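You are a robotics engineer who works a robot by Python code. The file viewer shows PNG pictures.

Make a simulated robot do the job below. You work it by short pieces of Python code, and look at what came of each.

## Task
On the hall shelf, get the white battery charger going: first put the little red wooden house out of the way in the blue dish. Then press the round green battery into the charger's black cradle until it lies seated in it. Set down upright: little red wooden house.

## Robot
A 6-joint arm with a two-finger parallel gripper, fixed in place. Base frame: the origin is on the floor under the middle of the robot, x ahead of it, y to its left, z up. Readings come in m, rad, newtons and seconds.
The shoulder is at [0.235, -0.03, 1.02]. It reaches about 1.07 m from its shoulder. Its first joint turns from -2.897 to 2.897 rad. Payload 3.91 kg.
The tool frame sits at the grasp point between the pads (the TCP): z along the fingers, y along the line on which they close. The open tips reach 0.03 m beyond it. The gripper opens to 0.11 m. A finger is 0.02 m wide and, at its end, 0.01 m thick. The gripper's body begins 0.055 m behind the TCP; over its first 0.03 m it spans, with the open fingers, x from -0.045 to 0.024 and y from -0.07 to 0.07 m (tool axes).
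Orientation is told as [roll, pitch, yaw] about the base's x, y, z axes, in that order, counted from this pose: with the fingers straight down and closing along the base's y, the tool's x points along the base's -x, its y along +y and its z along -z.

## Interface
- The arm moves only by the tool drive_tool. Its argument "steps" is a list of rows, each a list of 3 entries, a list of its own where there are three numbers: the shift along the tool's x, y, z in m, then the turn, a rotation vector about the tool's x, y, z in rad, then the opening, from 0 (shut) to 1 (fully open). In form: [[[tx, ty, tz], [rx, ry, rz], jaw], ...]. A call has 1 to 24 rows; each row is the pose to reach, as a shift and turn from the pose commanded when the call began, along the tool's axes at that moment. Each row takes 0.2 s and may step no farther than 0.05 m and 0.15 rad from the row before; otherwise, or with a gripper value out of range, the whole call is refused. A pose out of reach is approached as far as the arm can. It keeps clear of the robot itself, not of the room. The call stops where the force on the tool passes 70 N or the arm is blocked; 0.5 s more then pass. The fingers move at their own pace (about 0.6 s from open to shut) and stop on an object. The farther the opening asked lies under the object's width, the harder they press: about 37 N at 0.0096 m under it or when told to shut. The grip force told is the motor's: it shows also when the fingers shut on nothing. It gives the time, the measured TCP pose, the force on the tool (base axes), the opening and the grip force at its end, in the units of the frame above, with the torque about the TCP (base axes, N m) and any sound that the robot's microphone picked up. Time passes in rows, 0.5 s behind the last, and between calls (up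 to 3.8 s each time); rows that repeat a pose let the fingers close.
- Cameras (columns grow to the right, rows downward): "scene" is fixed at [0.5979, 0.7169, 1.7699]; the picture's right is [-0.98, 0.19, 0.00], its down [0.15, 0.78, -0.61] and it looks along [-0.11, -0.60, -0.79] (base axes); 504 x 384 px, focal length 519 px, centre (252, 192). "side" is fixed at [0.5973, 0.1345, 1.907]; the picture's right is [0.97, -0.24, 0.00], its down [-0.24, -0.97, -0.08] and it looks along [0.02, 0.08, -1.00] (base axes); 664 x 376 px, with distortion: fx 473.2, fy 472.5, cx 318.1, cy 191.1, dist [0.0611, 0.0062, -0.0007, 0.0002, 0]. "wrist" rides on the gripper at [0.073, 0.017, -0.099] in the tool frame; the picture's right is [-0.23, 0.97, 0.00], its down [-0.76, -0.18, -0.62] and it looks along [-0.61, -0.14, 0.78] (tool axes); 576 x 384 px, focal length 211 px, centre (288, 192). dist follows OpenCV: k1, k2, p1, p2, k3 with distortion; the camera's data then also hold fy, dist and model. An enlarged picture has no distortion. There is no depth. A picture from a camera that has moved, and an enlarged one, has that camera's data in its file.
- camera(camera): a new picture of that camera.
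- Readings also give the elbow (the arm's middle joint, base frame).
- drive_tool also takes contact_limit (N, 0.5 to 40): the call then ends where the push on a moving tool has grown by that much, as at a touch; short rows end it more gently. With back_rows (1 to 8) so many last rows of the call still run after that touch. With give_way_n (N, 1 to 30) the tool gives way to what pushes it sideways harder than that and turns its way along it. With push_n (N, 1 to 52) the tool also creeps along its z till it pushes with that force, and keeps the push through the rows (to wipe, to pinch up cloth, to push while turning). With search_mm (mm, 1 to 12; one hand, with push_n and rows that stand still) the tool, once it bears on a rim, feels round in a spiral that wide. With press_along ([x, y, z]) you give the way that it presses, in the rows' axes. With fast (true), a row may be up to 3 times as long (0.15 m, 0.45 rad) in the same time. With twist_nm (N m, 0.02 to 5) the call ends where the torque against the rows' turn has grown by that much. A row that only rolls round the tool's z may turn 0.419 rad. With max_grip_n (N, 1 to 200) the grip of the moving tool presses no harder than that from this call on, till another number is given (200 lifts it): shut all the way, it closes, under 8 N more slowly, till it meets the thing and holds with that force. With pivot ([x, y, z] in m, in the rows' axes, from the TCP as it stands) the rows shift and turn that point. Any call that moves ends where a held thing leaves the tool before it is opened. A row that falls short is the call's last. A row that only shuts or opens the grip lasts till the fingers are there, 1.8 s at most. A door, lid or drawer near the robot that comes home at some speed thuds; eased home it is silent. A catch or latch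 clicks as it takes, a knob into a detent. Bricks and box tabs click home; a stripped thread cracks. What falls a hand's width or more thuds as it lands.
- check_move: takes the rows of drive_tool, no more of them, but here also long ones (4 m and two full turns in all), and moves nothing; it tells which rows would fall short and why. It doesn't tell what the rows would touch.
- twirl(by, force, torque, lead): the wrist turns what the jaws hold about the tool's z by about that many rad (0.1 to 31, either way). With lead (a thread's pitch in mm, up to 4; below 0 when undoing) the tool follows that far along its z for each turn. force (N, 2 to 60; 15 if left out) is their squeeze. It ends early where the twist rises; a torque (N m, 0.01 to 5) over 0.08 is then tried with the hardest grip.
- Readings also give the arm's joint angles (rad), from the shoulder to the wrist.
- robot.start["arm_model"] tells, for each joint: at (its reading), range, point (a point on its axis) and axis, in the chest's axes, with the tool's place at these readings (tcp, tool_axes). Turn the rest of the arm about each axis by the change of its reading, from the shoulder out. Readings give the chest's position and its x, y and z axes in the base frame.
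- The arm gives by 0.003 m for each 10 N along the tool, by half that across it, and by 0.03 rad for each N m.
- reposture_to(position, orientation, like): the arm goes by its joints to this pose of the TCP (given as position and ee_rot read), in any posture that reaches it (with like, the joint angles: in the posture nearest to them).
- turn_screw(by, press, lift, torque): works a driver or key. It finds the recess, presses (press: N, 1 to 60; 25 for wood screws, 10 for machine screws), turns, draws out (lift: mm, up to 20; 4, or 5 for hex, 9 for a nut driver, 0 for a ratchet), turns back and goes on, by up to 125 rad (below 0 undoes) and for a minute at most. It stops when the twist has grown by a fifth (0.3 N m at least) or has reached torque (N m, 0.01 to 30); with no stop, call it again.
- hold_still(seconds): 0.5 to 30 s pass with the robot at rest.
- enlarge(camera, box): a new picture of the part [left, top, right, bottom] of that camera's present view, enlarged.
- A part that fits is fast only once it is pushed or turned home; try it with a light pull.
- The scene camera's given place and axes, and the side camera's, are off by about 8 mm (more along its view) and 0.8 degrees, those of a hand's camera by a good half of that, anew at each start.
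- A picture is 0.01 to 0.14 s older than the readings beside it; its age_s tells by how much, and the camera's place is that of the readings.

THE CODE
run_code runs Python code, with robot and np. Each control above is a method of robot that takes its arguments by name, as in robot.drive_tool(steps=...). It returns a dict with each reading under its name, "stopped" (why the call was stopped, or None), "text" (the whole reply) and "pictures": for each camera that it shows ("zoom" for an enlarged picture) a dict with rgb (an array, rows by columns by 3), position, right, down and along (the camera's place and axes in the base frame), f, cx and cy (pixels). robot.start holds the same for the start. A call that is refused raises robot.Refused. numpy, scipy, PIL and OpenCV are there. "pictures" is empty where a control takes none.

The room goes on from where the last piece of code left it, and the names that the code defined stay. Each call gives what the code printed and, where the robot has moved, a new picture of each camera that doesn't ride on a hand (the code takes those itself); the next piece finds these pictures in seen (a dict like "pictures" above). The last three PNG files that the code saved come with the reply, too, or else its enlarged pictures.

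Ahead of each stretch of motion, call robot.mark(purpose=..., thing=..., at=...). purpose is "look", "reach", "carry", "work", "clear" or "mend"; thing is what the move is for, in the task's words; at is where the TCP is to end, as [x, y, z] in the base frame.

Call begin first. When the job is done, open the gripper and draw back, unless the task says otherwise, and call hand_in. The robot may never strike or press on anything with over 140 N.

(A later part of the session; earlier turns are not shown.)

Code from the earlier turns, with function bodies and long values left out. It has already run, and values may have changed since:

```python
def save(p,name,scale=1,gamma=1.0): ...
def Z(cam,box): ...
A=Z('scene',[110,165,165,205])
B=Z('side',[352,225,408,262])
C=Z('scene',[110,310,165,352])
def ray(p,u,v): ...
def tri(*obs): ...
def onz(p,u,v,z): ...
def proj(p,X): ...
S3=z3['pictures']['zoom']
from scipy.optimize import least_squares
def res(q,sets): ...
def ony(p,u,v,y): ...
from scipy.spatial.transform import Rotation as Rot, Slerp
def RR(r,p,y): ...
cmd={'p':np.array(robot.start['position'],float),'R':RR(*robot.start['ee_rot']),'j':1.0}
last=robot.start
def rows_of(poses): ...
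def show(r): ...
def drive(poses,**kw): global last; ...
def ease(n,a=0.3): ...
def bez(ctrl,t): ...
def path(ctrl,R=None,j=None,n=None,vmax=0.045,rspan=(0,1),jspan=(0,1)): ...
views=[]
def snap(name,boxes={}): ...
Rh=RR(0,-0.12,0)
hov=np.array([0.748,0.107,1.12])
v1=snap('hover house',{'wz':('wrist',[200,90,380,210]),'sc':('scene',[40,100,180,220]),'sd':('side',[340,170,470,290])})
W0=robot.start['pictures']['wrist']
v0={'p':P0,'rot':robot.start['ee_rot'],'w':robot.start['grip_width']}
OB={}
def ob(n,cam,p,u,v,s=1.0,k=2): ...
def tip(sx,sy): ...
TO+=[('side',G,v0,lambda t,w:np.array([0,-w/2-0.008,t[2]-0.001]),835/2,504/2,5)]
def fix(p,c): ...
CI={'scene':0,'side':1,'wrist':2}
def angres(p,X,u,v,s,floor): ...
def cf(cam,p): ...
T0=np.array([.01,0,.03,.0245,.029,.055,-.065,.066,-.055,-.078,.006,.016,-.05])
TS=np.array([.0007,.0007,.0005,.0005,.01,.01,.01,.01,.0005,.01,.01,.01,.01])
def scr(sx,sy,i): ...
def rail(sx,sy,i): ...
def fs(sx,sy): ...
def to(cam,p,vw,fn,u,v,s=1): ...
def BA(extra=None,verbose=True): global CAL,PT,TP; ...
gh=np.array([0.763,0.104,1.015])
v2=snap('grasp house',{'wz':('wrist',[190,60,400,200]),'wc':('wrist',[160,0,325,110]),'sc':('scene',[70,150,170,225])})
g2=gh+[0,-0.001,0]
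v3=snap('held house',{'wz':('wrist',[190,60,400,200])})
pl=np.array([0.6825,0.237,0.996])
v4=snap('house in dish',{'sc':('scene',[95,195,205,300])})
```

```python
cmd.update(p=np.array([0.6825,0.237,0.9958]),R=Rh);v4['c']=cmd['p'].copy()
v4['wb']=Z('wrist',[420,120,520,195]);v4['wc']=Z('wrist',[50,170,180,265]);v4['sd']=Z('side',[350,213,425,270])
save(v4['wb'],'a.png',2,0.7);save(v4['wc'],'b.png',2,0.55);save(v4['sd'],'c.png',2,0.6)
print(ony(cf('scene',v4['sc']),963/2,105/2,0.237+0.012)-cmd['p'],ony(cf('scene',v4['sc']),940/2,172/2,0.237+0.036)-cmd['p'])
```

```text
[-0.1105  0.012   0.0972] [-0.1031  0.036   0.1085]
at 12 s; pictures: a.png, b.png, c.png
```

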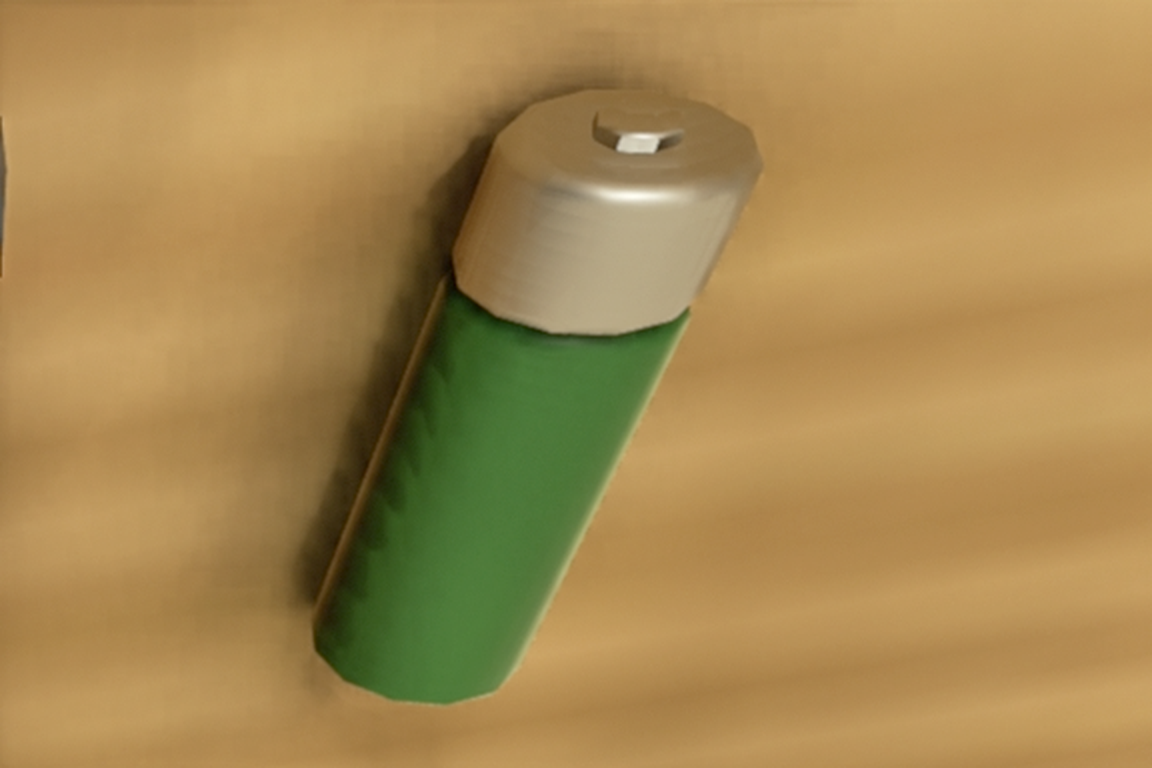

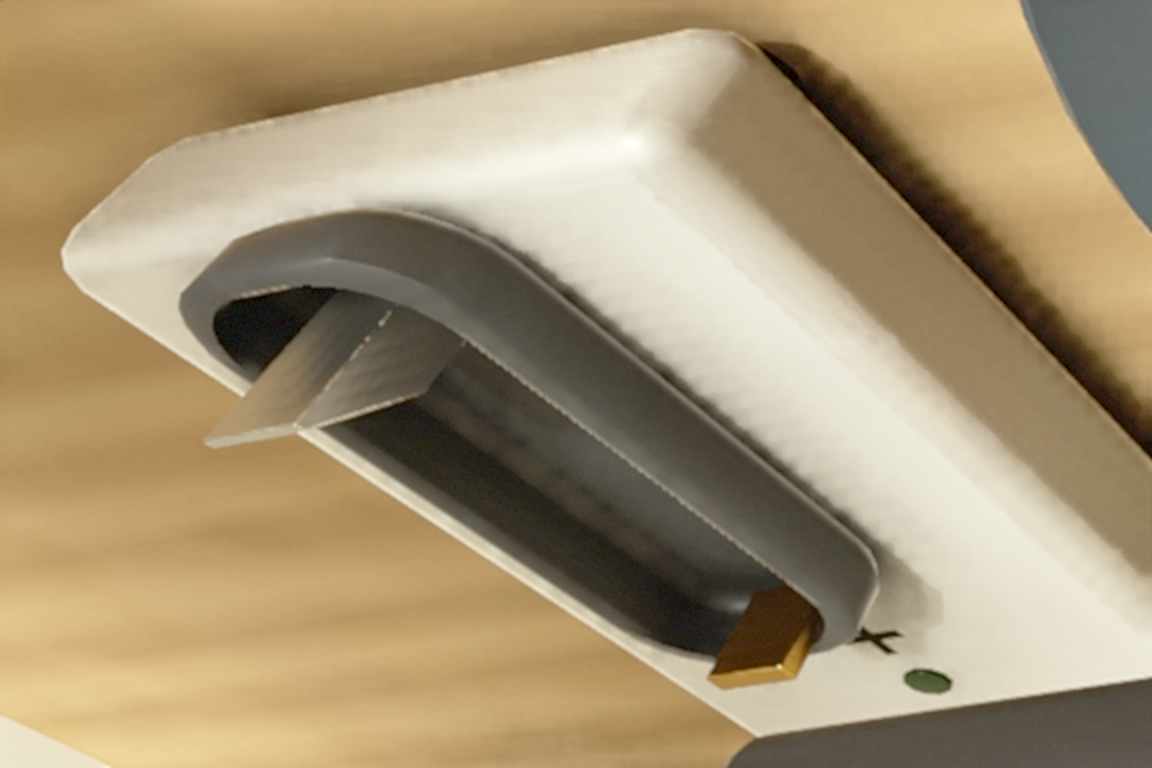

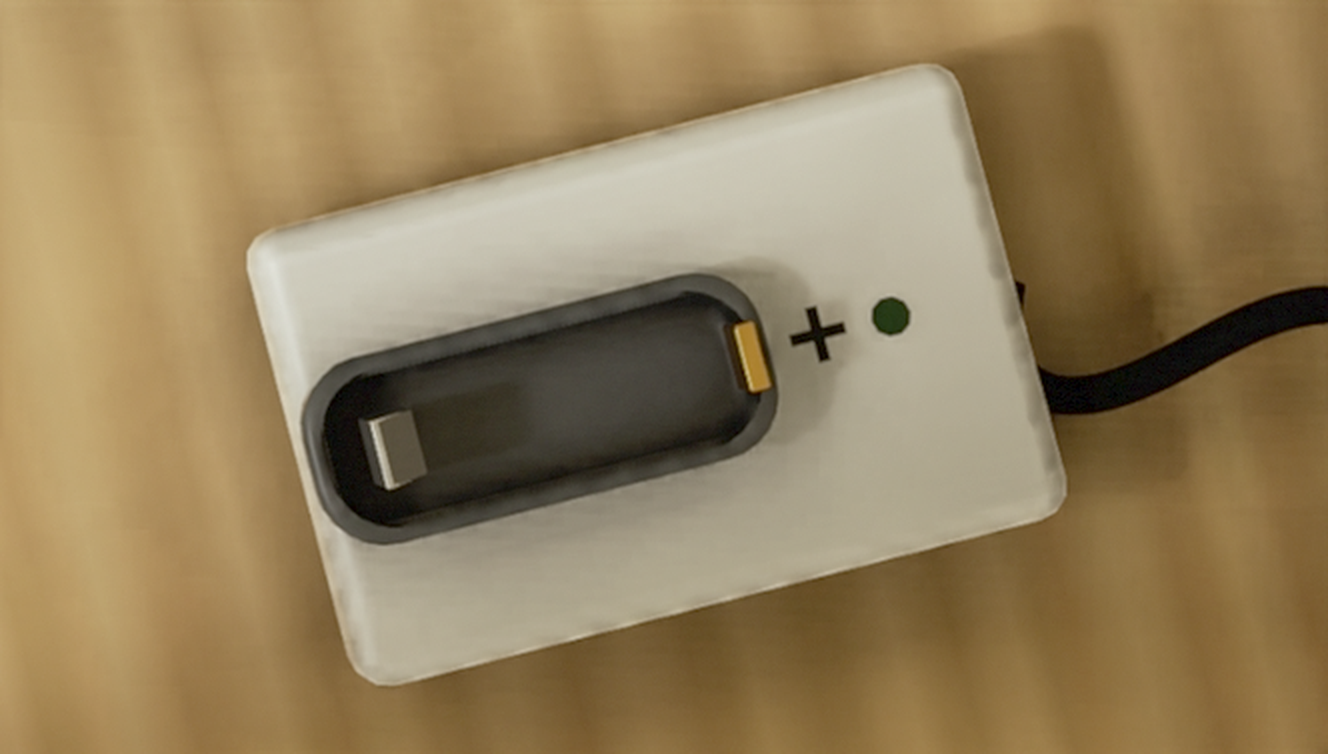

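```python
ob('sp+','wrist',v4['wc'],298,429,2);ob('sp-','wrist',v4['wc'],208,444,2);ob('spl-','wrist',v4['wc'],318,430,30)
ob('spl+','wrist',v4['wc'],425,393,2);ob('gold','wrist',v4['wc'],753,677,2);ob('plus','wrist',v4['wc'],873,638,2)
ob('led','wrist',v4['wc'],927,682,2);ob('led','side',B,1167,242);ob('nub','wrist',v4['wb'],639,120,3)
OB['nub'][0]=('scene',C,783/2,350/2,2)
ob('gold','wrist',v3['wz'],293,425);ob('plus','wrist',v3['wz'],341,458)
to('scene',v4['sc'],v4,rail(-1,1,8),409,471,2);to('scene',v4['sc'],v4,rail(1,1,8),627,447,2)
v0['wrist']=W0; views.insert(0,v0)
def view_of(p):
    for i,v in enumerate(views):
        if any(p is q for q in v.values()): return i
def vidx(vw): return [i for i,v in enumerate(views) if v is vw][0]
def movecam(p,vw,e):
    dR=Rot.from_rotvec(e[3:]).as_matrix();q=dict(p)
    q.update(position=vw['p']+e[:3]+dR@(p['position']-vw['p']),right=dR@p['right'],down=dR@p['down'],along=dR@p['along']);return q
def BA(extra=None):
    global CAL,PT,TP,VE
    names=[n for n in OB if len(OB[n])>1];nt=len(T0);nv=len(views)
    X0=np.array([tri(*[(p,u,v) for c,p,u,v,s in OB[n]])[0] for n in names]);o=18+nt+6*nv
    def f(x,det=False):
        c=x[:18].reshape(3,6);t=x[18:18+nt];ve=x[18+nt:o].reshape(-1,6);X=x[o:].reshape(-1,3);r=[];lab=[];cache={}
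        def fx(cam,p):
            if id(p) not in cache:
                q=fix(p,c[CI[cam]])
                if cam=='wrist': i=view_of(p);q=movecam(q,views[i],ve[i])
                cache[id(p)]=q
            return cache[id(p)]
        r.append(c[0]/[.006,.006,.009,.008,.008,.008]);r.append(c[1]/[.006,.006,.009,.008,.008,.008]);r.append(c[2]/[.003,.003,.005,.006,.006,.006])
        r.append((t-T0)/TS);r.append((ve/[.0007,.0007,.0007,.002,.002,.002]).ravel());lab+=['p0','p1','p2','t','ve']
        for n,Xi in zip(names,X):
            for cam,p,u,v,s in OB[n]: r.append(angres(fx(cam,p),Xi,u,v,s,0.0001));lab.append(n+' '+cam)
        for i,(cam,p,vw,fn,u,v,s) in enumerate(TO):
            e=ve[vidx(vw)]
            r.append(angres(fx(cam,p),vw['p']+e[:3]+Rot.from_rotvec(e[3:]).as_matrix()@RR(*vw['rot'])@fn(t,vw['w']),u,v,s,0.00015));lab.append('tool %d '%i+cam)
        if extra: r.append(np.array(extra(dict(zip(names,X)))));lab.append('extra')
        return (r,lab) if det else np.concatenate(r)
    s=least_squares(f,np.r_[np.zeros(18),T0,np.zeros(6*nv),X0.ravel()],x_scale=0.001,max_nfev=8)
    CAL=s.x[:18].reshape(3,6);TP=s.x[18:18+nt];VE=s.x[18+nt:o].reshape(-1,6);PT=dict(zip(names,s.x[o:].reshape(-1,3)))
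    sdv=np.sqrt(np.diag(np.linalg.inv(s.jac.T@s.jac)))[o:].reshape(-1,3)
    print('cost',s.cost,'\n',CAL,TP,'\n',VE)
    for n,e in zip(names,sdv): print(n,PT[n],e)
    for r,l in zip(*f(s.x,True)):
        if np.linalg.norm(r)>2.5: print('  big',l,r)
def cf(cam,p):
    q=fix(p,CAL[CI[cam]])
    if cam=='wrist':
        i=view_of(p)
        if i is not None and i<len(VE): q=movecam(q,views[i],VE[i])
    return q
BA()
# battery cylinder fit from silhouettes
def linedist(o,d,c,a):
    n=np.cross(d,a);n/=np.linalg.norm(n);return (o-c)@n
def fitcyl(sil,x0,q0):
    def f(q):
        c=np.array([x0,q[0],q[1]]);a=np.array([1,q[2],q[3]]);a/=np.linalg.norm(a)
        return [abs(linedist(*ray(p,u,v),c,a))-q[4] for p,u,v in sil]
    s=least_squares(f,q0,x_scale=0.001);return s.x,s.fun
Cc=cf('scene',C);S3c=cf('side',S3);Wb=cf('wrist',v4['wb'])
sil=[(Cc,230/2,369/2),(Cc,605/2,303/2),(Cc,245/2,531/2),(Cc,625/2,464/2),(S3c,268,186),(S3c,400,152),(S3c,275,241),(S3c,410,208),(Wb,315/2,622/2),(Wb,490/2,155/2),(Wb,515/2,670/2),(Wb,755/2,185/2)]
q,e=fitcyl(sil,0.721,[0.368,0.956,0,0,0.007]);print('cyl',q,e)
print('minus end',onz(S3c,412,180,q[1]+0.006),onz(Cc,200/2,452/2,q[1]+0.006),'nub',onz(S3c,209,228,q[1]),onz(Cc,786/2,350/2,q[1]),'shoulder',onz(S3c,213,205,q[1]),'band',onz(S3c,266,213,q[1]+0.007))
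# cradle rim inner edge (+y side), seen from scene, wrist4, wrist2
def fitline(obs,x0,q0):
    def f(q):
        c=np.array([x0,q[0],q[1]]);a=np.array([1,q[2],0]);a/=np.linalg.norm(a)
        return [linedist(*ray(p,u/2,v/2),c,a) for p,u,v in obs]
    s=least_squares(f,q0,x_scale=0.001);return s.x,s.fun
Ac=cf('scene',A);W4=cf('wrist',v4['wc']);W2=cf('wrist',v2['wc']);Bc=cf('side',B);W2z=cf('wrist',v2['wz'])
print('rim in +y',fitline([(Ac,240,458),(Ac,680,393),(W4,470,345),(W4,755,557),(W2,450,225),(W2,635,760)],0.71,[0.089,0.98,0]))
print('gold corners',tri((W2z,326/2,405/2),(W4,780/2,667/2),(Ac,155/2,396/2),(Bc,924/2,257/2)),tri((W2z,244/2,423/2),(W4,709/2,676/2),(Ac,150/2,322/2),(Bc,950/2,359/2)))
print('gold bottom -y',tri((W2z,260/2,378/2),(W4,754/2,593/2)))
print('spring bottom +y',ony(W2,402/2,272/2,0.084),ony(W2,358/2,155/2,0.084))
```

```text
cost 28.969902599640886 
 [[ 0.0037  0.0107  0.0081 -0.0072 -0.0051 -0.0007]
 [-0.001  -0.0009 -0.0009 -0.0011  0.0029  0.0054]
 [-0.0015 -0.0022 -0.0038  0.0088 -0.0016 -0.0018]] [ 0.0095  0.0008  0.0298  0.0236  0.025   0.0455 -0.0635  0.0546 -0.0549
 -0.0736  0.0055  0.0162 -0.0485] 
 [[ 0.0001 -0.0003  0.0002  0.0002 -0.0006  0.0007]
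 [-0.0002  0.0005 -0.0002 -0.001   0.0018 -0.0004]
 [-0.0001 -0.      0.      0.002   0.0001 -0.0007]
 [ 0.0001 -0.0009  0.0004 -0.0004  0.      0.0002]
 [ 0.0001  0.0006 -0.0003 -0.0002 -0.0009  0.0004]]
gold [0.7368 0.0795 0.9846] [0.0006 0.0005 0.0008]
sp+ [0.6797 0.0844 0.9914] [0.0005 0.0005 0.0009]
sp- [0.6798 0.0744 0.991 ] [0.0006 0.0005 0.0009]
spl+ [0.6863 0.0841 0.9824] [0.0006 0.0005 0.0009]
spl- [0.6864 0.0744 0.9823] [0.0006 0.0005 0.001 ]
plus [0.7491 0.0797 0.9723] [0.0007 0.0005 0.001 ]
e-+ [0.7412 0.1222 1.0061] [0.0006 0.0005 0.0008]
e-- [0.7411 0.0871 1.0056] [0.0006 0.0005 0.0008]
e++ [0.7857 0.1218 1.0057] [0.0006 0.0005 0.0008]
e+- [0.7859 0.0868 1.0049] [0.0006 0.0006 0.0009]
b-+ [0.7436 0.1205 0.973 ] [0.0006 0.0005 0.0009]
b-- [0.7444 0.0885 0.9713] [0.0007 0.0005 0.0013]
shelf-- [ 0.6106 -0.1005  0.9469] [0.001  0.0027 0.0031]
shelf+- [ 0.8497 -0.0995  0.9473] [0.0015 0.0026 0.0029]
shelf-+ [0.6104 0.5002 0.9384] [0.0023 0.0021 0.0045]
nub [0.6945 0.3683 0.9565] [0.0007 0.0005 0.0009]
led [0.7604 0.0796 0.9725] [0.0007 0.0005 0.0011]
  big t [-0.754   1.1109 -0.3413 -1.7029 -0.4001 -0.9456  0.1471 -1.1377  0.1618
  0.4414 -0.049   0.021   0.1502]
  big ve [ 0.1306 -0.3595  0.2872  0.0825 -0.2902  0.343  -0.3079  0.7278 -0.2378
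 -0.4792  0.9143 -0.2021 -0.0984 -0.0587  0.0005  0.9804  0.0404 -0.3635
  0.2122 -1.3533  0.5362 -0.1887  0.0039  0.0787  0.1278  0.8891 -0.4127
 -0.113  -0.4462  0.186 ]
cyl [0.3683 0.9566 0.0025 0.004  0.0069] [-0.0001 -0.0001  0.0002  0.0002 -0.0006 -0.0003  0.      0.0002 -0.0002
  0.0001  0.0002  0.0004]
minus end [0.7437 0.3663 0.9626] [0.7446 0.3707 0.9626] nub [0.6937 0.3682 0.9566] [0.6946 0.3682 0.9566] shoulder [0.696  0.3735 0.9566] band [0.7073 0.3667 0.9636]
rim in +y (array([ 0.0903,  0.9798, -0.0026]), array([-0.0002, -0.0001,  0.0002,  0.    , -0.0001,  0.0002]))
gold corners (array([0.7353, 0.0847, 0.9846]), [array([-0.0001, -0.0001, -0.    ]), array([ 0.0001,  0.0001, -0.    ]), array([ 0.0001, -0.    ,  0.0001]), array([-0.0001,  0.0001, -0.    ])]) (array([0.7354, 0.0746, 0.9842]), [array([-0.    ,  0.0001, -0.0001]), array([-0.0001, -0.0001,  0.0001]), array([ 0.    ,  0.0001, -0.    ]), array([ 0.0001, -0.    ,  0.    ])])
gold bottom -y (array([0.7355, 0.0747, 0.9733]), [array([-0.0001, -0.0001, -0.    ]), array([0.0001, 0.0001, 0.    ])])
spring bottom +y [0.6863 0.084  0.9724] [0.6793 0.084  0.9723]
at 12 s; pictures: none, as the robot has not moved
```

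```python
Rv=RR(0,0,0)
gb=np.array([0.7195,0.3683,0.9825])
p=cmd['p'].copy()
robot.mark(purpose='clear',thing='little red wooden house',at=list(p+[0,0,0.06]))
drive([(p,Rh,0.5)]+[(p+[0,0,dz],Rh,0.5) for dz in (0.006,0.022,0.044,0.06)])
robot.mark(purpose='reach',thing='round green battery',at=list(gb))
ps=path([cmd['p']+[0.003,0.02,0.03],gb+[0,0,0.12],gb+[0,0,0.025]],R=Rv,j=0.33,n=9)
print(np.array([q[0] for q in ps]))
drive(ps)
v5=snap('hover batt',{'wz':('wrist',[220,70,370,190]),'sc':('scene',[95,195,205,300]),'sc2':('scene',[95,290,175,360])});v5['c']=cmd['p'].copy()
save(v5['wz'],'a.png',2,0.7);save(v5['sc'],'b.png',2,0.7);save(v5['sc2'],'c.png',2,0.7)
print(proj(cf('wrist',v5['wz']),PT['nub'])*2)
```

```text
time: 13.8
position: [0.682, 0.236, 1.0556]
ee_rot: [-0.003, -0.117, 0.001]
force: [0.6, 0.9, 0.6]
torque: [-0.01, -0.01, 0.01]
grip_width: 0.0545
grasp_force: 0.0
joint angles: [-0.562, 0.154, 0.0, 1.939, -0.077, 0.951, 0.6]
elbow: [0.3265, 0.0251, 1.4386]
joints allow a turn about the tool's z of: [2.269, -3.491]
chest position: [0.2353, 0.0006, 1.0195]
chest axes: [[1.0, 0.0, -0.0001], [0.0, 1.0, -0.0001], [0.0001, 0.0001, 1.0]]
[[0.6834 0.2419 1.0614]
 [0.6876 0.2586 1.0715]
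 [0.6942 0.2828 1.0782]
 [0.7015 0.3079 1.0788]
 [0.7086 0.3322 1.0724]
 [0.7147 0.3525 1.0572]
 [0.7184 0.3646 1.0347]
 [0.7194 0.3681 1.015 ]
 [0.7195 0.3683 1.0075]]
time: 16.0
position: [0.7183, 0.3677, 1.0059]
ee_rot: [-0.003, 0.002, 0.001]
force: [-0.9, -0.3, -0.4]
torque: [0.04, 0.02, 0.03]
grip_width: 0.0367
grasp_force: 0.0
joint angles: [-0.689, 0.468, 0.0, 1.611, 0.0, 1.065, 0.688]
elbow: [0.413, 0.1166, 1.3864]
joints allow a turn about the tool's z of: [2.269, -3.665]
chest position: [0.2353, 0.0006, 1.0195]
chest axes: [[1.0, 0.0, -0.0001], [0.0, 1.0, -0.0001], [0.0001, 0.0001, 1.0]]
[496.5957 358.2342]
at 16 s; pictures: scene, side, a.png, b.png, c.png
```

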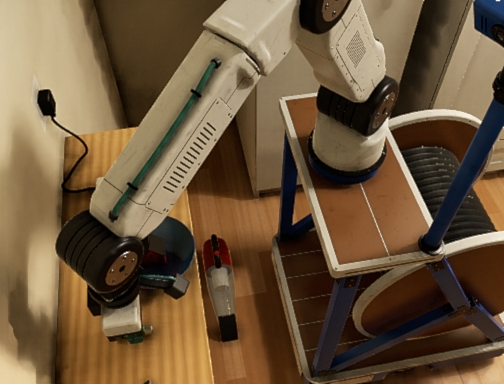

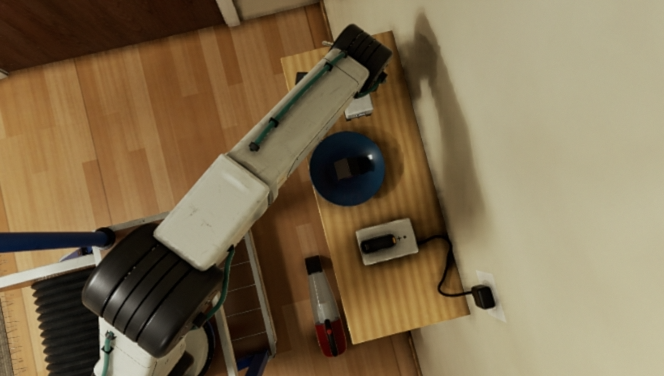

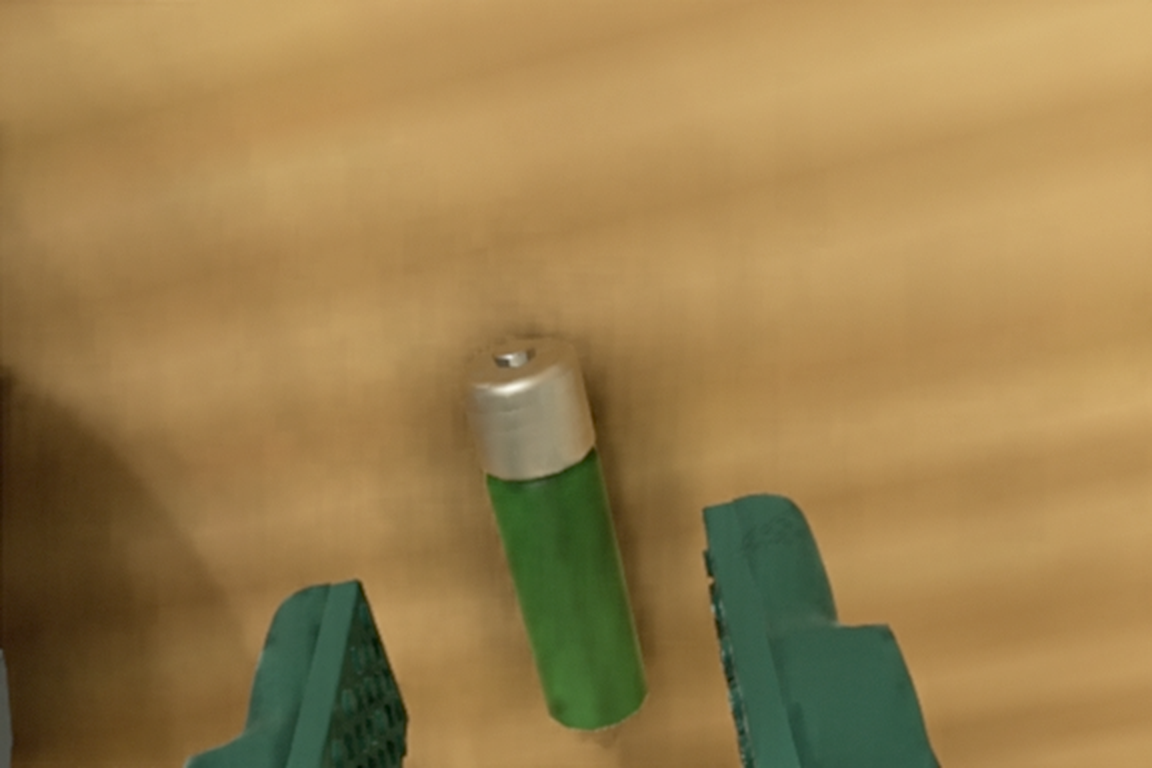

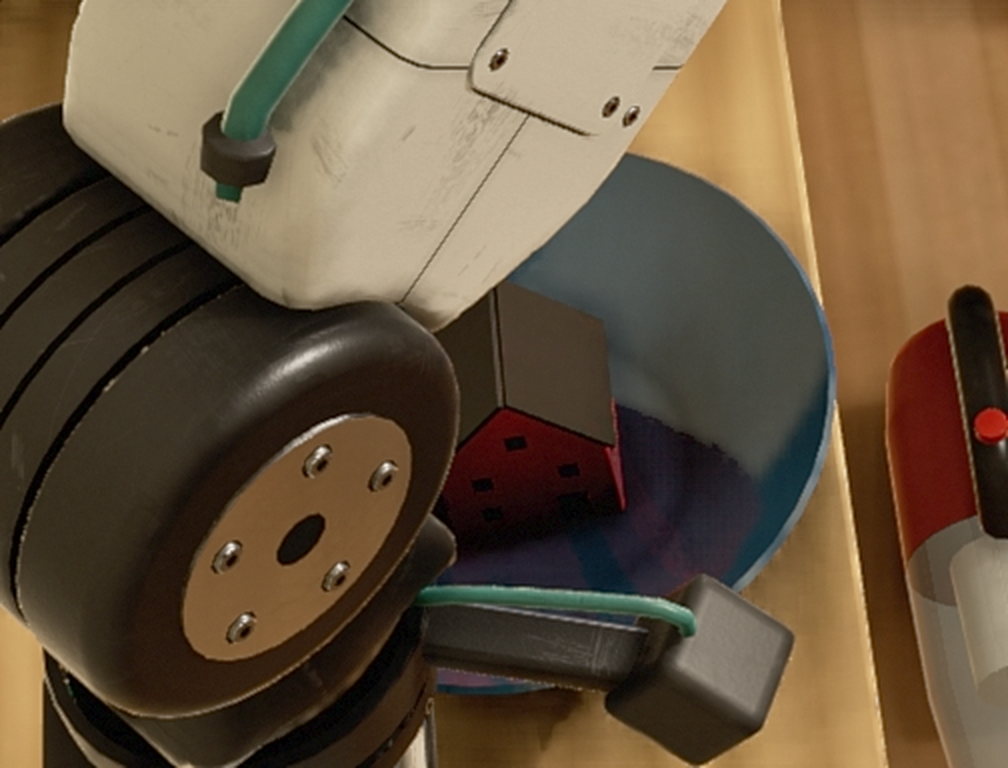

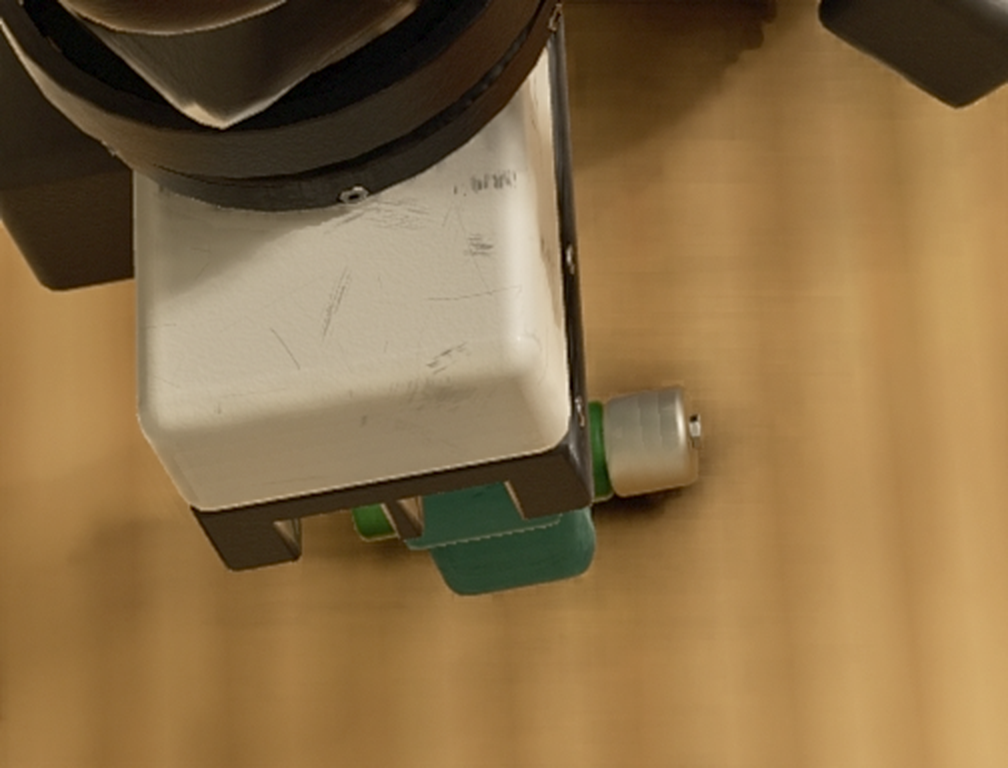

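```python
ob('nub','wrist',v5['wz'],513,353,1.5)
to('wrist',v5['wz'],v5,tip(1,1),703,508);to('wrist',v5['wz'],v5,tip(1,-1),358,580);to('wrist',v5['wz'],v5,tip(-1,-1),409,717,1.5)
to('scene',v5['sc2'],v5,rail(-1,1,8),231,572,2);to('scene',v5['sc2'],v5,rail(1,1,8),594,506,2);to('scene',v5['sc2'],v5,scr(1,1,5),579,411,2);to('scene',v5['sc2'],v5,scr(1,1,4),571,256,2)
BA()
Cc=cf('scene',C);S3c=cf('side',S3);Wb=cf('wrist',v4['wb']);W5=cf('wrist',v5['wz'])
sil=[(Cc,230/2,369/2),(Cc,605/2,303/2),(Cc,245/2,531/2),(Cc,625/2,464/2),(S3c,268,186),(S3c,400,152),(S3c,275,241),(S3c,410,208),(Wb,315/2,622/2),(Wb,490/2,155/2),(Wb,515/2,670/2),(Wb,755/2,185/2),(W5,485/2,475/2),(W5,547/2,705/2),(W5,596/2,448/2),(W5,646/2,688/2)]
q,e=fitcyl(sil,0.72,[0.368,0.956,0,0,0.007]);print('cyl',q,e)
print('tool est',v5['p']+VE[-1][:3],'cmd',cmd['p'])
for v,e in zip(views,VE):
    if 'c' in v: print(v['name'],'est-cmd',v['p']+e[:3]-v['c'],'meas-cmd',v['p']-v['c'])
```

```text
cost 51.18018478569023 
 [[ 0.0035  0.0109  0.0071 -0.0067 -0.0046 -0.0008]
 [-0.0007 -0.0007 -0.0019 -0.0009  0.0024  0.0059]
 [-0.0014 -0.0019 -0.0038  0.0104 -0.0049 -0.003 ]] [ 0.0095  0.0009  0.0299  0.0235  0.0249  0.0455 -0.0637  0.0546 -0.0551
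 -0.0737  0.0055  0.0164 -0.049 ] 
 [[-0.      0.      0.0003  0.0003 -0.0008  0.001 ]
 [-0.0002  0.0008 -0.     -0.0002  0.0013 -0.0001]
 [-0.0001 -0.     -0.      0.0021  0.0002 -0.0008]
 [ 0.0001 -0.0009  0.0003 -0.0004  0.      0.0001]
 [ 0.      0.0009 -0.0004  0.0005 -0.0008  0.0006]
 [ 0.0002 -0.0009 -0.0001 -0.001   0.0004  0.0003]]
gold [0.7367 0.0792 0.9846] [0.0006 0.0005 0.0008]
sp+ [0.6796 0.0842 0.9915] [0.0005 0.0005 0.0009]
sp- [0.6797 0.0741 0.9912] [0.0005 0.0005 0.0009]
spl+ [0.6861 0.0839 0.9825] [0.0005 0.0005 0.0009]
spl- [0.6862 0.0742 0.9824] [0.0005 0.0005 0.0009]
plus [0.749  0.0794 0.9724] [0.0006 0.0005 0.001 ]
e-+ [0.7411 0.1219 1.0062] [0.0005 0.0004 0.0007]
e-- [0.7411 0.0869 1.0057] [0.0006 0.0005 0.0008]
e++ [0.7857 0.1215 1.0057] [0.0006 0.0005 0.0008]
e+- [0.7859 0.0865 1.0049] [0.0006 0.0006 0.0009]
b-+ [0.7435 0.1202 0.9729] [0.0006 0.0005 0.0008]
b-- [0.7443 0.0882 0.9713] [0.0007 0.0005 0.0013]
shelf-- [ 0.6103 -0.1009  0.9472] [0.001  0.0027 0.0031]
shelf+- [ 0.8497 -0.1002  0.9472] [0.0014 0.0026 0.0029]
shelf-+ [0.6101 0.4999 0.9383] [0.0023 0.0021 0.0045]
nub [0.6946 0.3684 0.9562] [0.0006 0.0004 0.0009]
led [0.7603 0.0793 0.9725] [0.0006 0.0005 0.0011]
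  big t [-0.6528  1.245  -0.1083 -1.9019 -0.4054 -0.9508  0.126  -1.1407 -0.1155
  0.4255 -0.0488  0.0363  0.0964]
  big ve [-0.0227  0.0653  0.3985  0.153  -0.3755  0.4755 -0.2225  1.0727 -0.001
 -0.0751  0.6583 -0.0742 -0.1782 -0.0089 -0.0398  1.0601  0.0763 -0.3834
  0.1469 -1.2776  0.4858 -0.1757  0.0047  0.0722  0.0276  1.2669 -0.5195
  0.2467 -0.4247  0.2946  0.3007 -1.274  -0.1632 -0.5037  0.1873  0.158 ]
  big tool 33 wrist [3.3541 0.8259 1.7336]
cyl [0.3685 0.956  0.001  0.0039 0.0069] [ 0.0002  0.0003 -0.0002 -0.0001 -0.0006 -0.0004  0.0001  0.0002 -0.0001
  0.0002  0.0001  0.0003 -0.0005 -0.0005  0.0005  0.0004]
tool est [0.7185 0.3668 1.0058] cmd [0.7195 0.3683 1.0075]
hover house est-cmd [-0.0006  0.0003  0.001 ] meas-cmd [-0.0004 -0.0005  0.001 ]
grasp house est-cmd [-0.0001  0.0023  0.0007] meas-cmd [0.     0.0023 0.0007]
held house est-cmd [ 0.0001  0.0001 -0.0006] meas-cmd [ 0.      0.001  -0.0009]
house in dish est-cmd [0.001  0.0002 0.    ] meas-cmd [ 0.001  -0.0007  0.0004]
hover batt est-cmd [-0.001  -0.0015 -0.0017] meas-cmd [-0.0012 -0.0006 -0.0016]
at 16 s; pictures: none, as the robot has not moved
```

```python
gb=np.array([0.720,0.369,0.983])
robot.mark(purpose='reach',thing='round green battery',at=list(gb))
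r=drive(path([gb],j=0.25,n=4))
err=np.array([0.7195,0.3685,0.9825])-np.array(r['position']);print('err',err)
if abs(err).max()<0.003 and np.linalg.norm(r['force'])<4:
    g=gb+np.where(abs(err)>0.0008,err*0.7,0)
    drive([(g,Rv,0.2),(g,Rv,0.0)],max_grip_n=30)
v6=snap('grip batt',{'wz':('wrist',[235,105,355,205])});v6['c']=cmd['p'].copy()
save(v6['wz'],'a.png',2,0.7)
```

```text
time: 17.2
position: [0.7202, 0.3678, 0.9837]
ee_rot: [-0.005, 0.004, 0.001]
force: [1.0, -0.3, 0.2]
torque: [0.0, -0.03, 0.0]
grip_width: 0.0282
grasp_force: 0.0
joint angles: [-0.688, 0.496, 0.0, 1.628, 0.0, 1.023, 0.686]
elbow: [0.4224, 0.1219, 1.3784]
joints allow a turn about the tool's z of: [2.269, -3.665]
chest position: [0.2353, 0.0006, 1.0195]
chest axes: [[1.0, 0.0, -0.0001], [0.0, 1.0, -0.0001], [0.0001, 0.0001, 1.0]]
err [-0.0007  0.0007 -0.0012]
time: 18.5
position: [0.72, 0.3693, 0.9813]
ee_rot: [-0.005, 0.004, 0.001]
force: [-0.7, 0.5, 0.1]
torque: [-0.06, 0.05, 0.02]
grip_width: 0.0132
grasp_force: 24.6
joint angles: [-0.689, 0.499, 0.0, 1.625, 0.0, 1.025, 0.688]
elbow: [0.4199, 0.1241, 1.3792]
joints allow a turn about the tool's z of: [2.269, -3.665]
chest position: [0.2353, 0.0006, 1.0195]
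chest axes: [[1.0, 0.0, -0.0001], [0.0, 1.0, -0.0001], [0.0001, 0.0001, 1.0]]
at 19 s; pictures: scene, side, a.png
```

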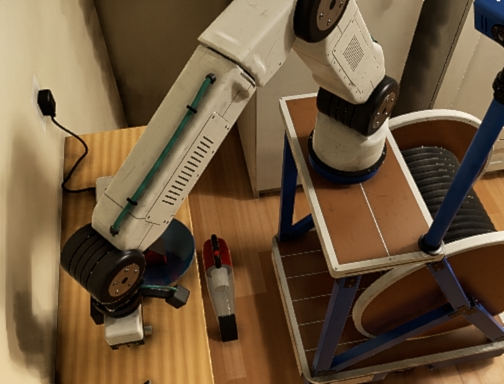

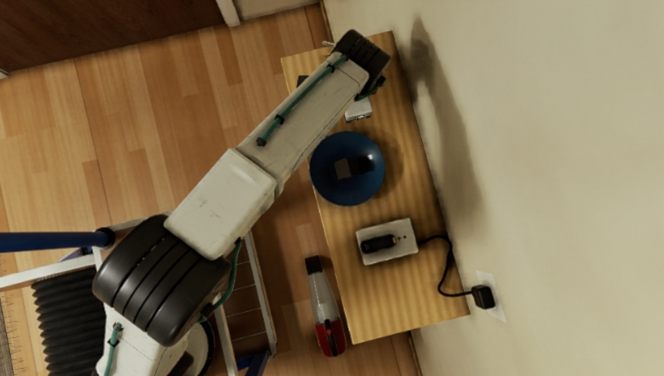

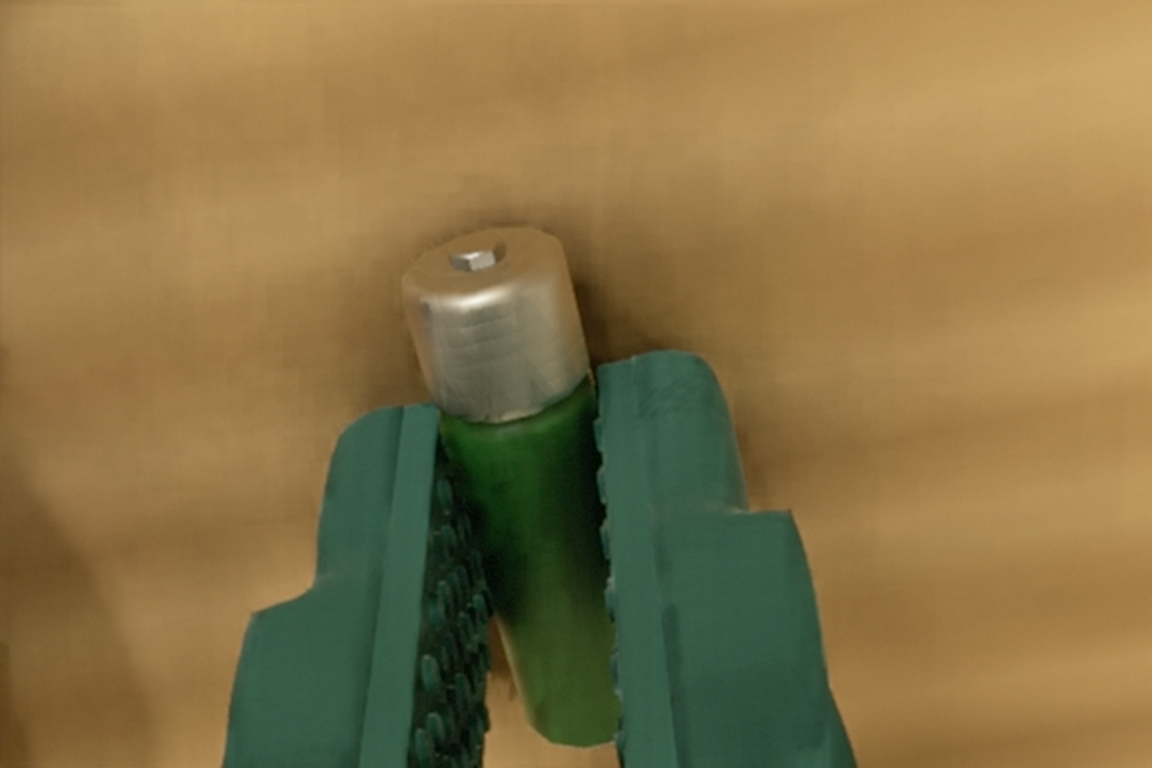

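```python
hc=np.array([0.7085,0.0793,1.032]);Rp=RR(0,0,np.pi)
p=cmd['p'].copy()
ps=path([p+[0,0,0.11],p+[-0.005,-0.05,0.14],hc+[0,0.01,0.075],hc],n=24)
w=np.r_[0,0.5,np.ones(20),0.7,0.25];ang=np.cumsum(w)/w.sum()*np.pi
ps=[(q[0],RR(0,0,a),0.0) for q,a in zip(ps,ang)]
print(np.c_[np.array([q[0] for q in ps]),ang])
t=robot.check_move(steps=rows_of(ps))['text'];print(t)
if 'every row is in reach' in t:
    robot.mark(purpose='carry',thing='round green battery',at=[0.709,0.0793,1.011])
    drive(ps)
    v7=snap('over cradle',{'wz':('wrist',[220,75,380,215]),'wz2':('wrist',[235,105,355,205]),'sc':('scene',[100,150,170,205])});v7['c']=cmd['p'].copy()
    save(v7['wz'],'a.png',2,0.7);save(v7['wz2'],'b.png',2,0.7);save(v7['sc'],'c.png',2,0.6)
```

```text
[[0.72   0.369  0.9844 0.    ]
 [0.72   0.3689 0.991  0.0732]
 [0.7199 0.3683 1.0016 0.2197]
 [0.7198 0.3666 1.0156 0.3662]
 [0.7195 0.3627 1.0322 0.5126]
 [0.719  0.3551 1.0496 0.6591]
 [0.7183 0.3428 1.0656 0.8055]
 [0.7174 0.3266 1.078  0.952 ]
 [0.7165 0.3081 1.0867 1.0985]
 [0.7156 0.2884 1.0924 1.2449]
 [0.7148 0.2683 1.0958 1.3914]
 [0.714  0.2479 1.0974 1.5378]
 [0.7132 0.2274 1.0975 1.6843]
 [0.7124 0.207  1.0962 1.8308]
 [0.7117 0.1867 1.0937 1.9772]
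 [0.711  0.1666 1.0899 2.1237]
 [0.7104 0.1468 1.0847 2.2701]
 [0.7098 0.1277 1.0779 2.4166]
 [0.7093 0.1106 1.0695 2.5631]
 [0.7089 0.0966 1.0599 2.7095]
 [0.7087 0.0868 1.0497 2.856 ]
 [0.7085 0.0816 1.0405 3.0025]
 [0.7085 0.0797 1.0342 3.105 ]
 [0.7085 0.0793 1.032  3.1416]]
every row is in reach
time: 20.4
position: [0.7186, 0.3329, 1.0726]
ee_rot: [0.0, -0.002, 0.894]
force: [-0.2, -0.3, 0.8]
torque: [0.03, 0.0, 0.01]
grip_width: 0.0
grasp_force: 2.3
joint angles: [-0.644, 0.365, 0.0, 1.604, 0.0, 1.169, -0.25]
elbow: [0.3862, 0.0844, 1.4045]
joints allow a turn about the tool's z of: [3.142, -2.618]
chest position: [0.2353, 0.0006, 1.0195]
chest axes: [[1.0, 0.0001, -0.0001], [-0.0001, 1.0, -0.0001], [0.0001, 0.0001, 1.0]]
stopped in row 8: the held thing left the tool; the commanded pose is now the measured one
at 20 s; pictures: scene, side, a.png, b.png, c.png
```

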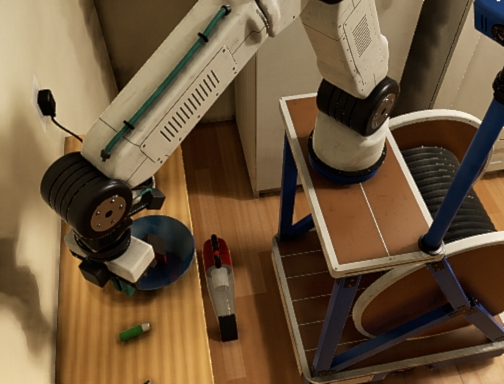

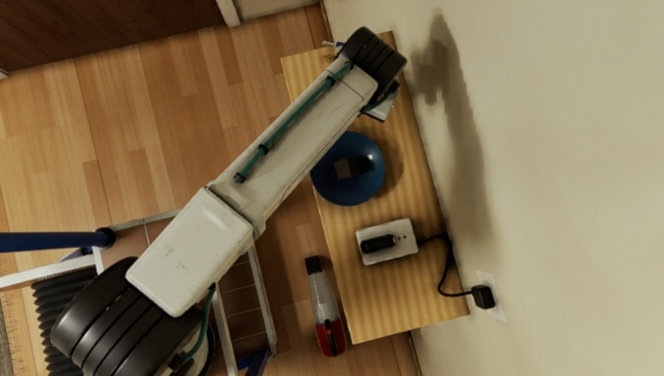

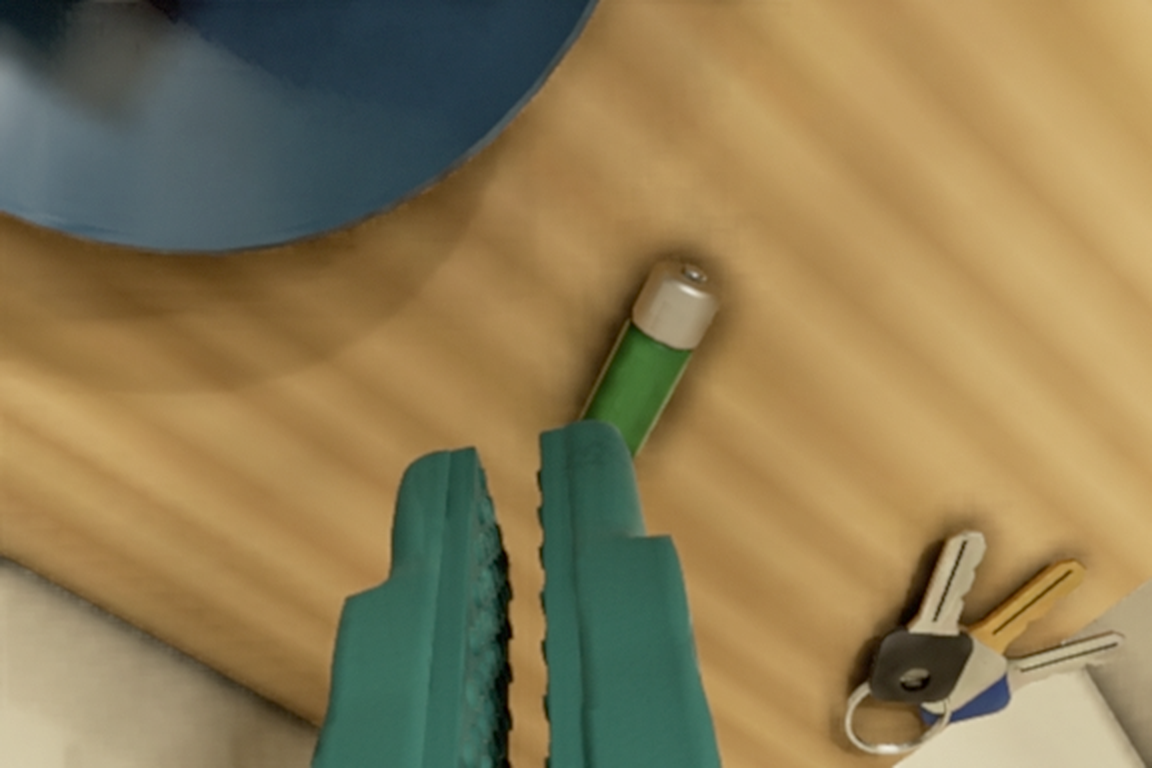

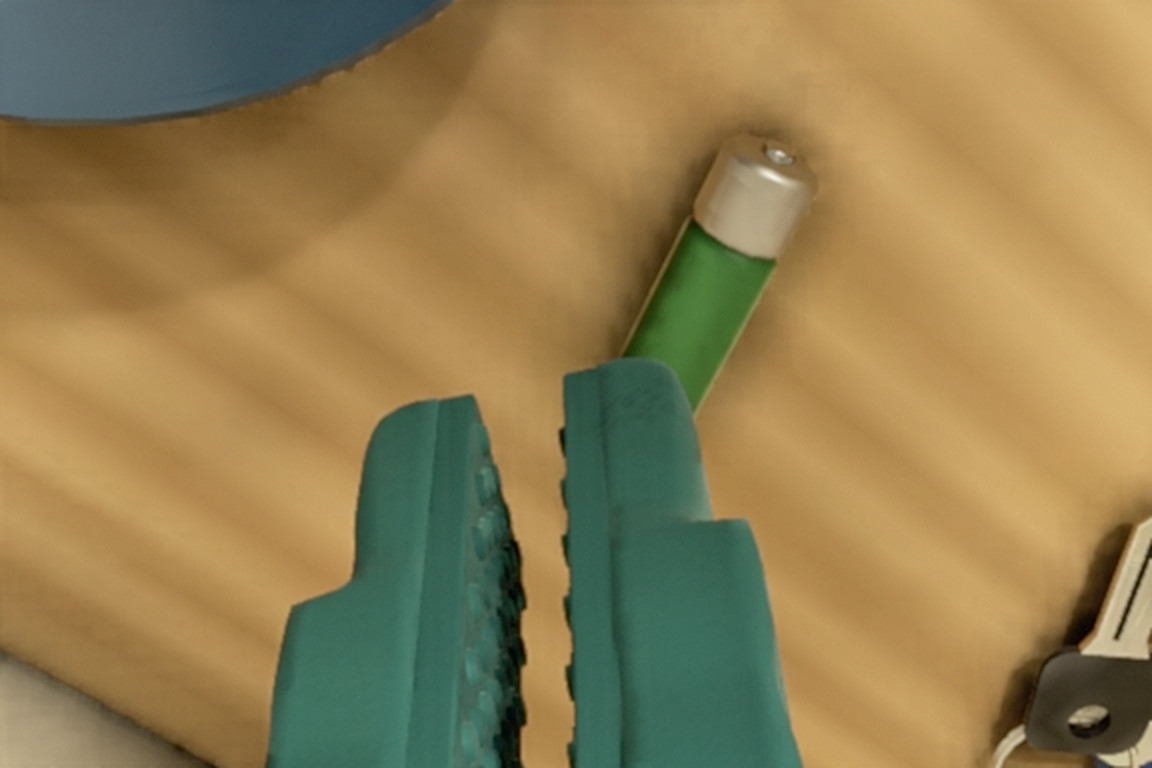

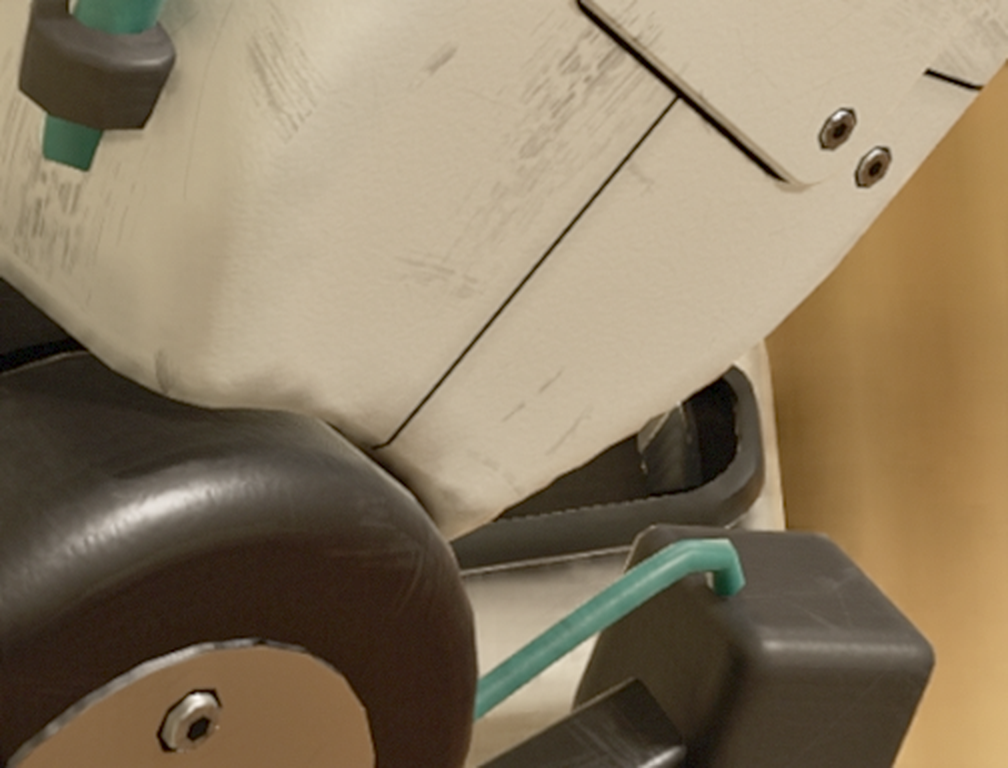

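```python
r=robot.camera(camera='wrist');print(r['text'],r.keys())
v8=snap('after slip',{'wz2':('wrist',[235,105,355,205]),'sc':('scene',[110,310,165,352])});v8['c']=cmd['p'].copy()
save(v8['wrist'],'a.png',2,0.7);save(v8['wz2'],'b.png',2,0.7);save(v8['sc'],'c.png',2,0.7)
print(v7['wz2']['age_s'],v8['wz2']['age_s'],v7['wz2']['position'],v8['wz2']['position'])
```

```text
taken dict_keys(['stopped', 'text', 'taken', 'pictures'])
0.102 0.102 [0.6576 0.2873 1.1745] [0.6576 0.2873 1.1745]
at 20 s; pictures: a.png, b.png, c.png
```

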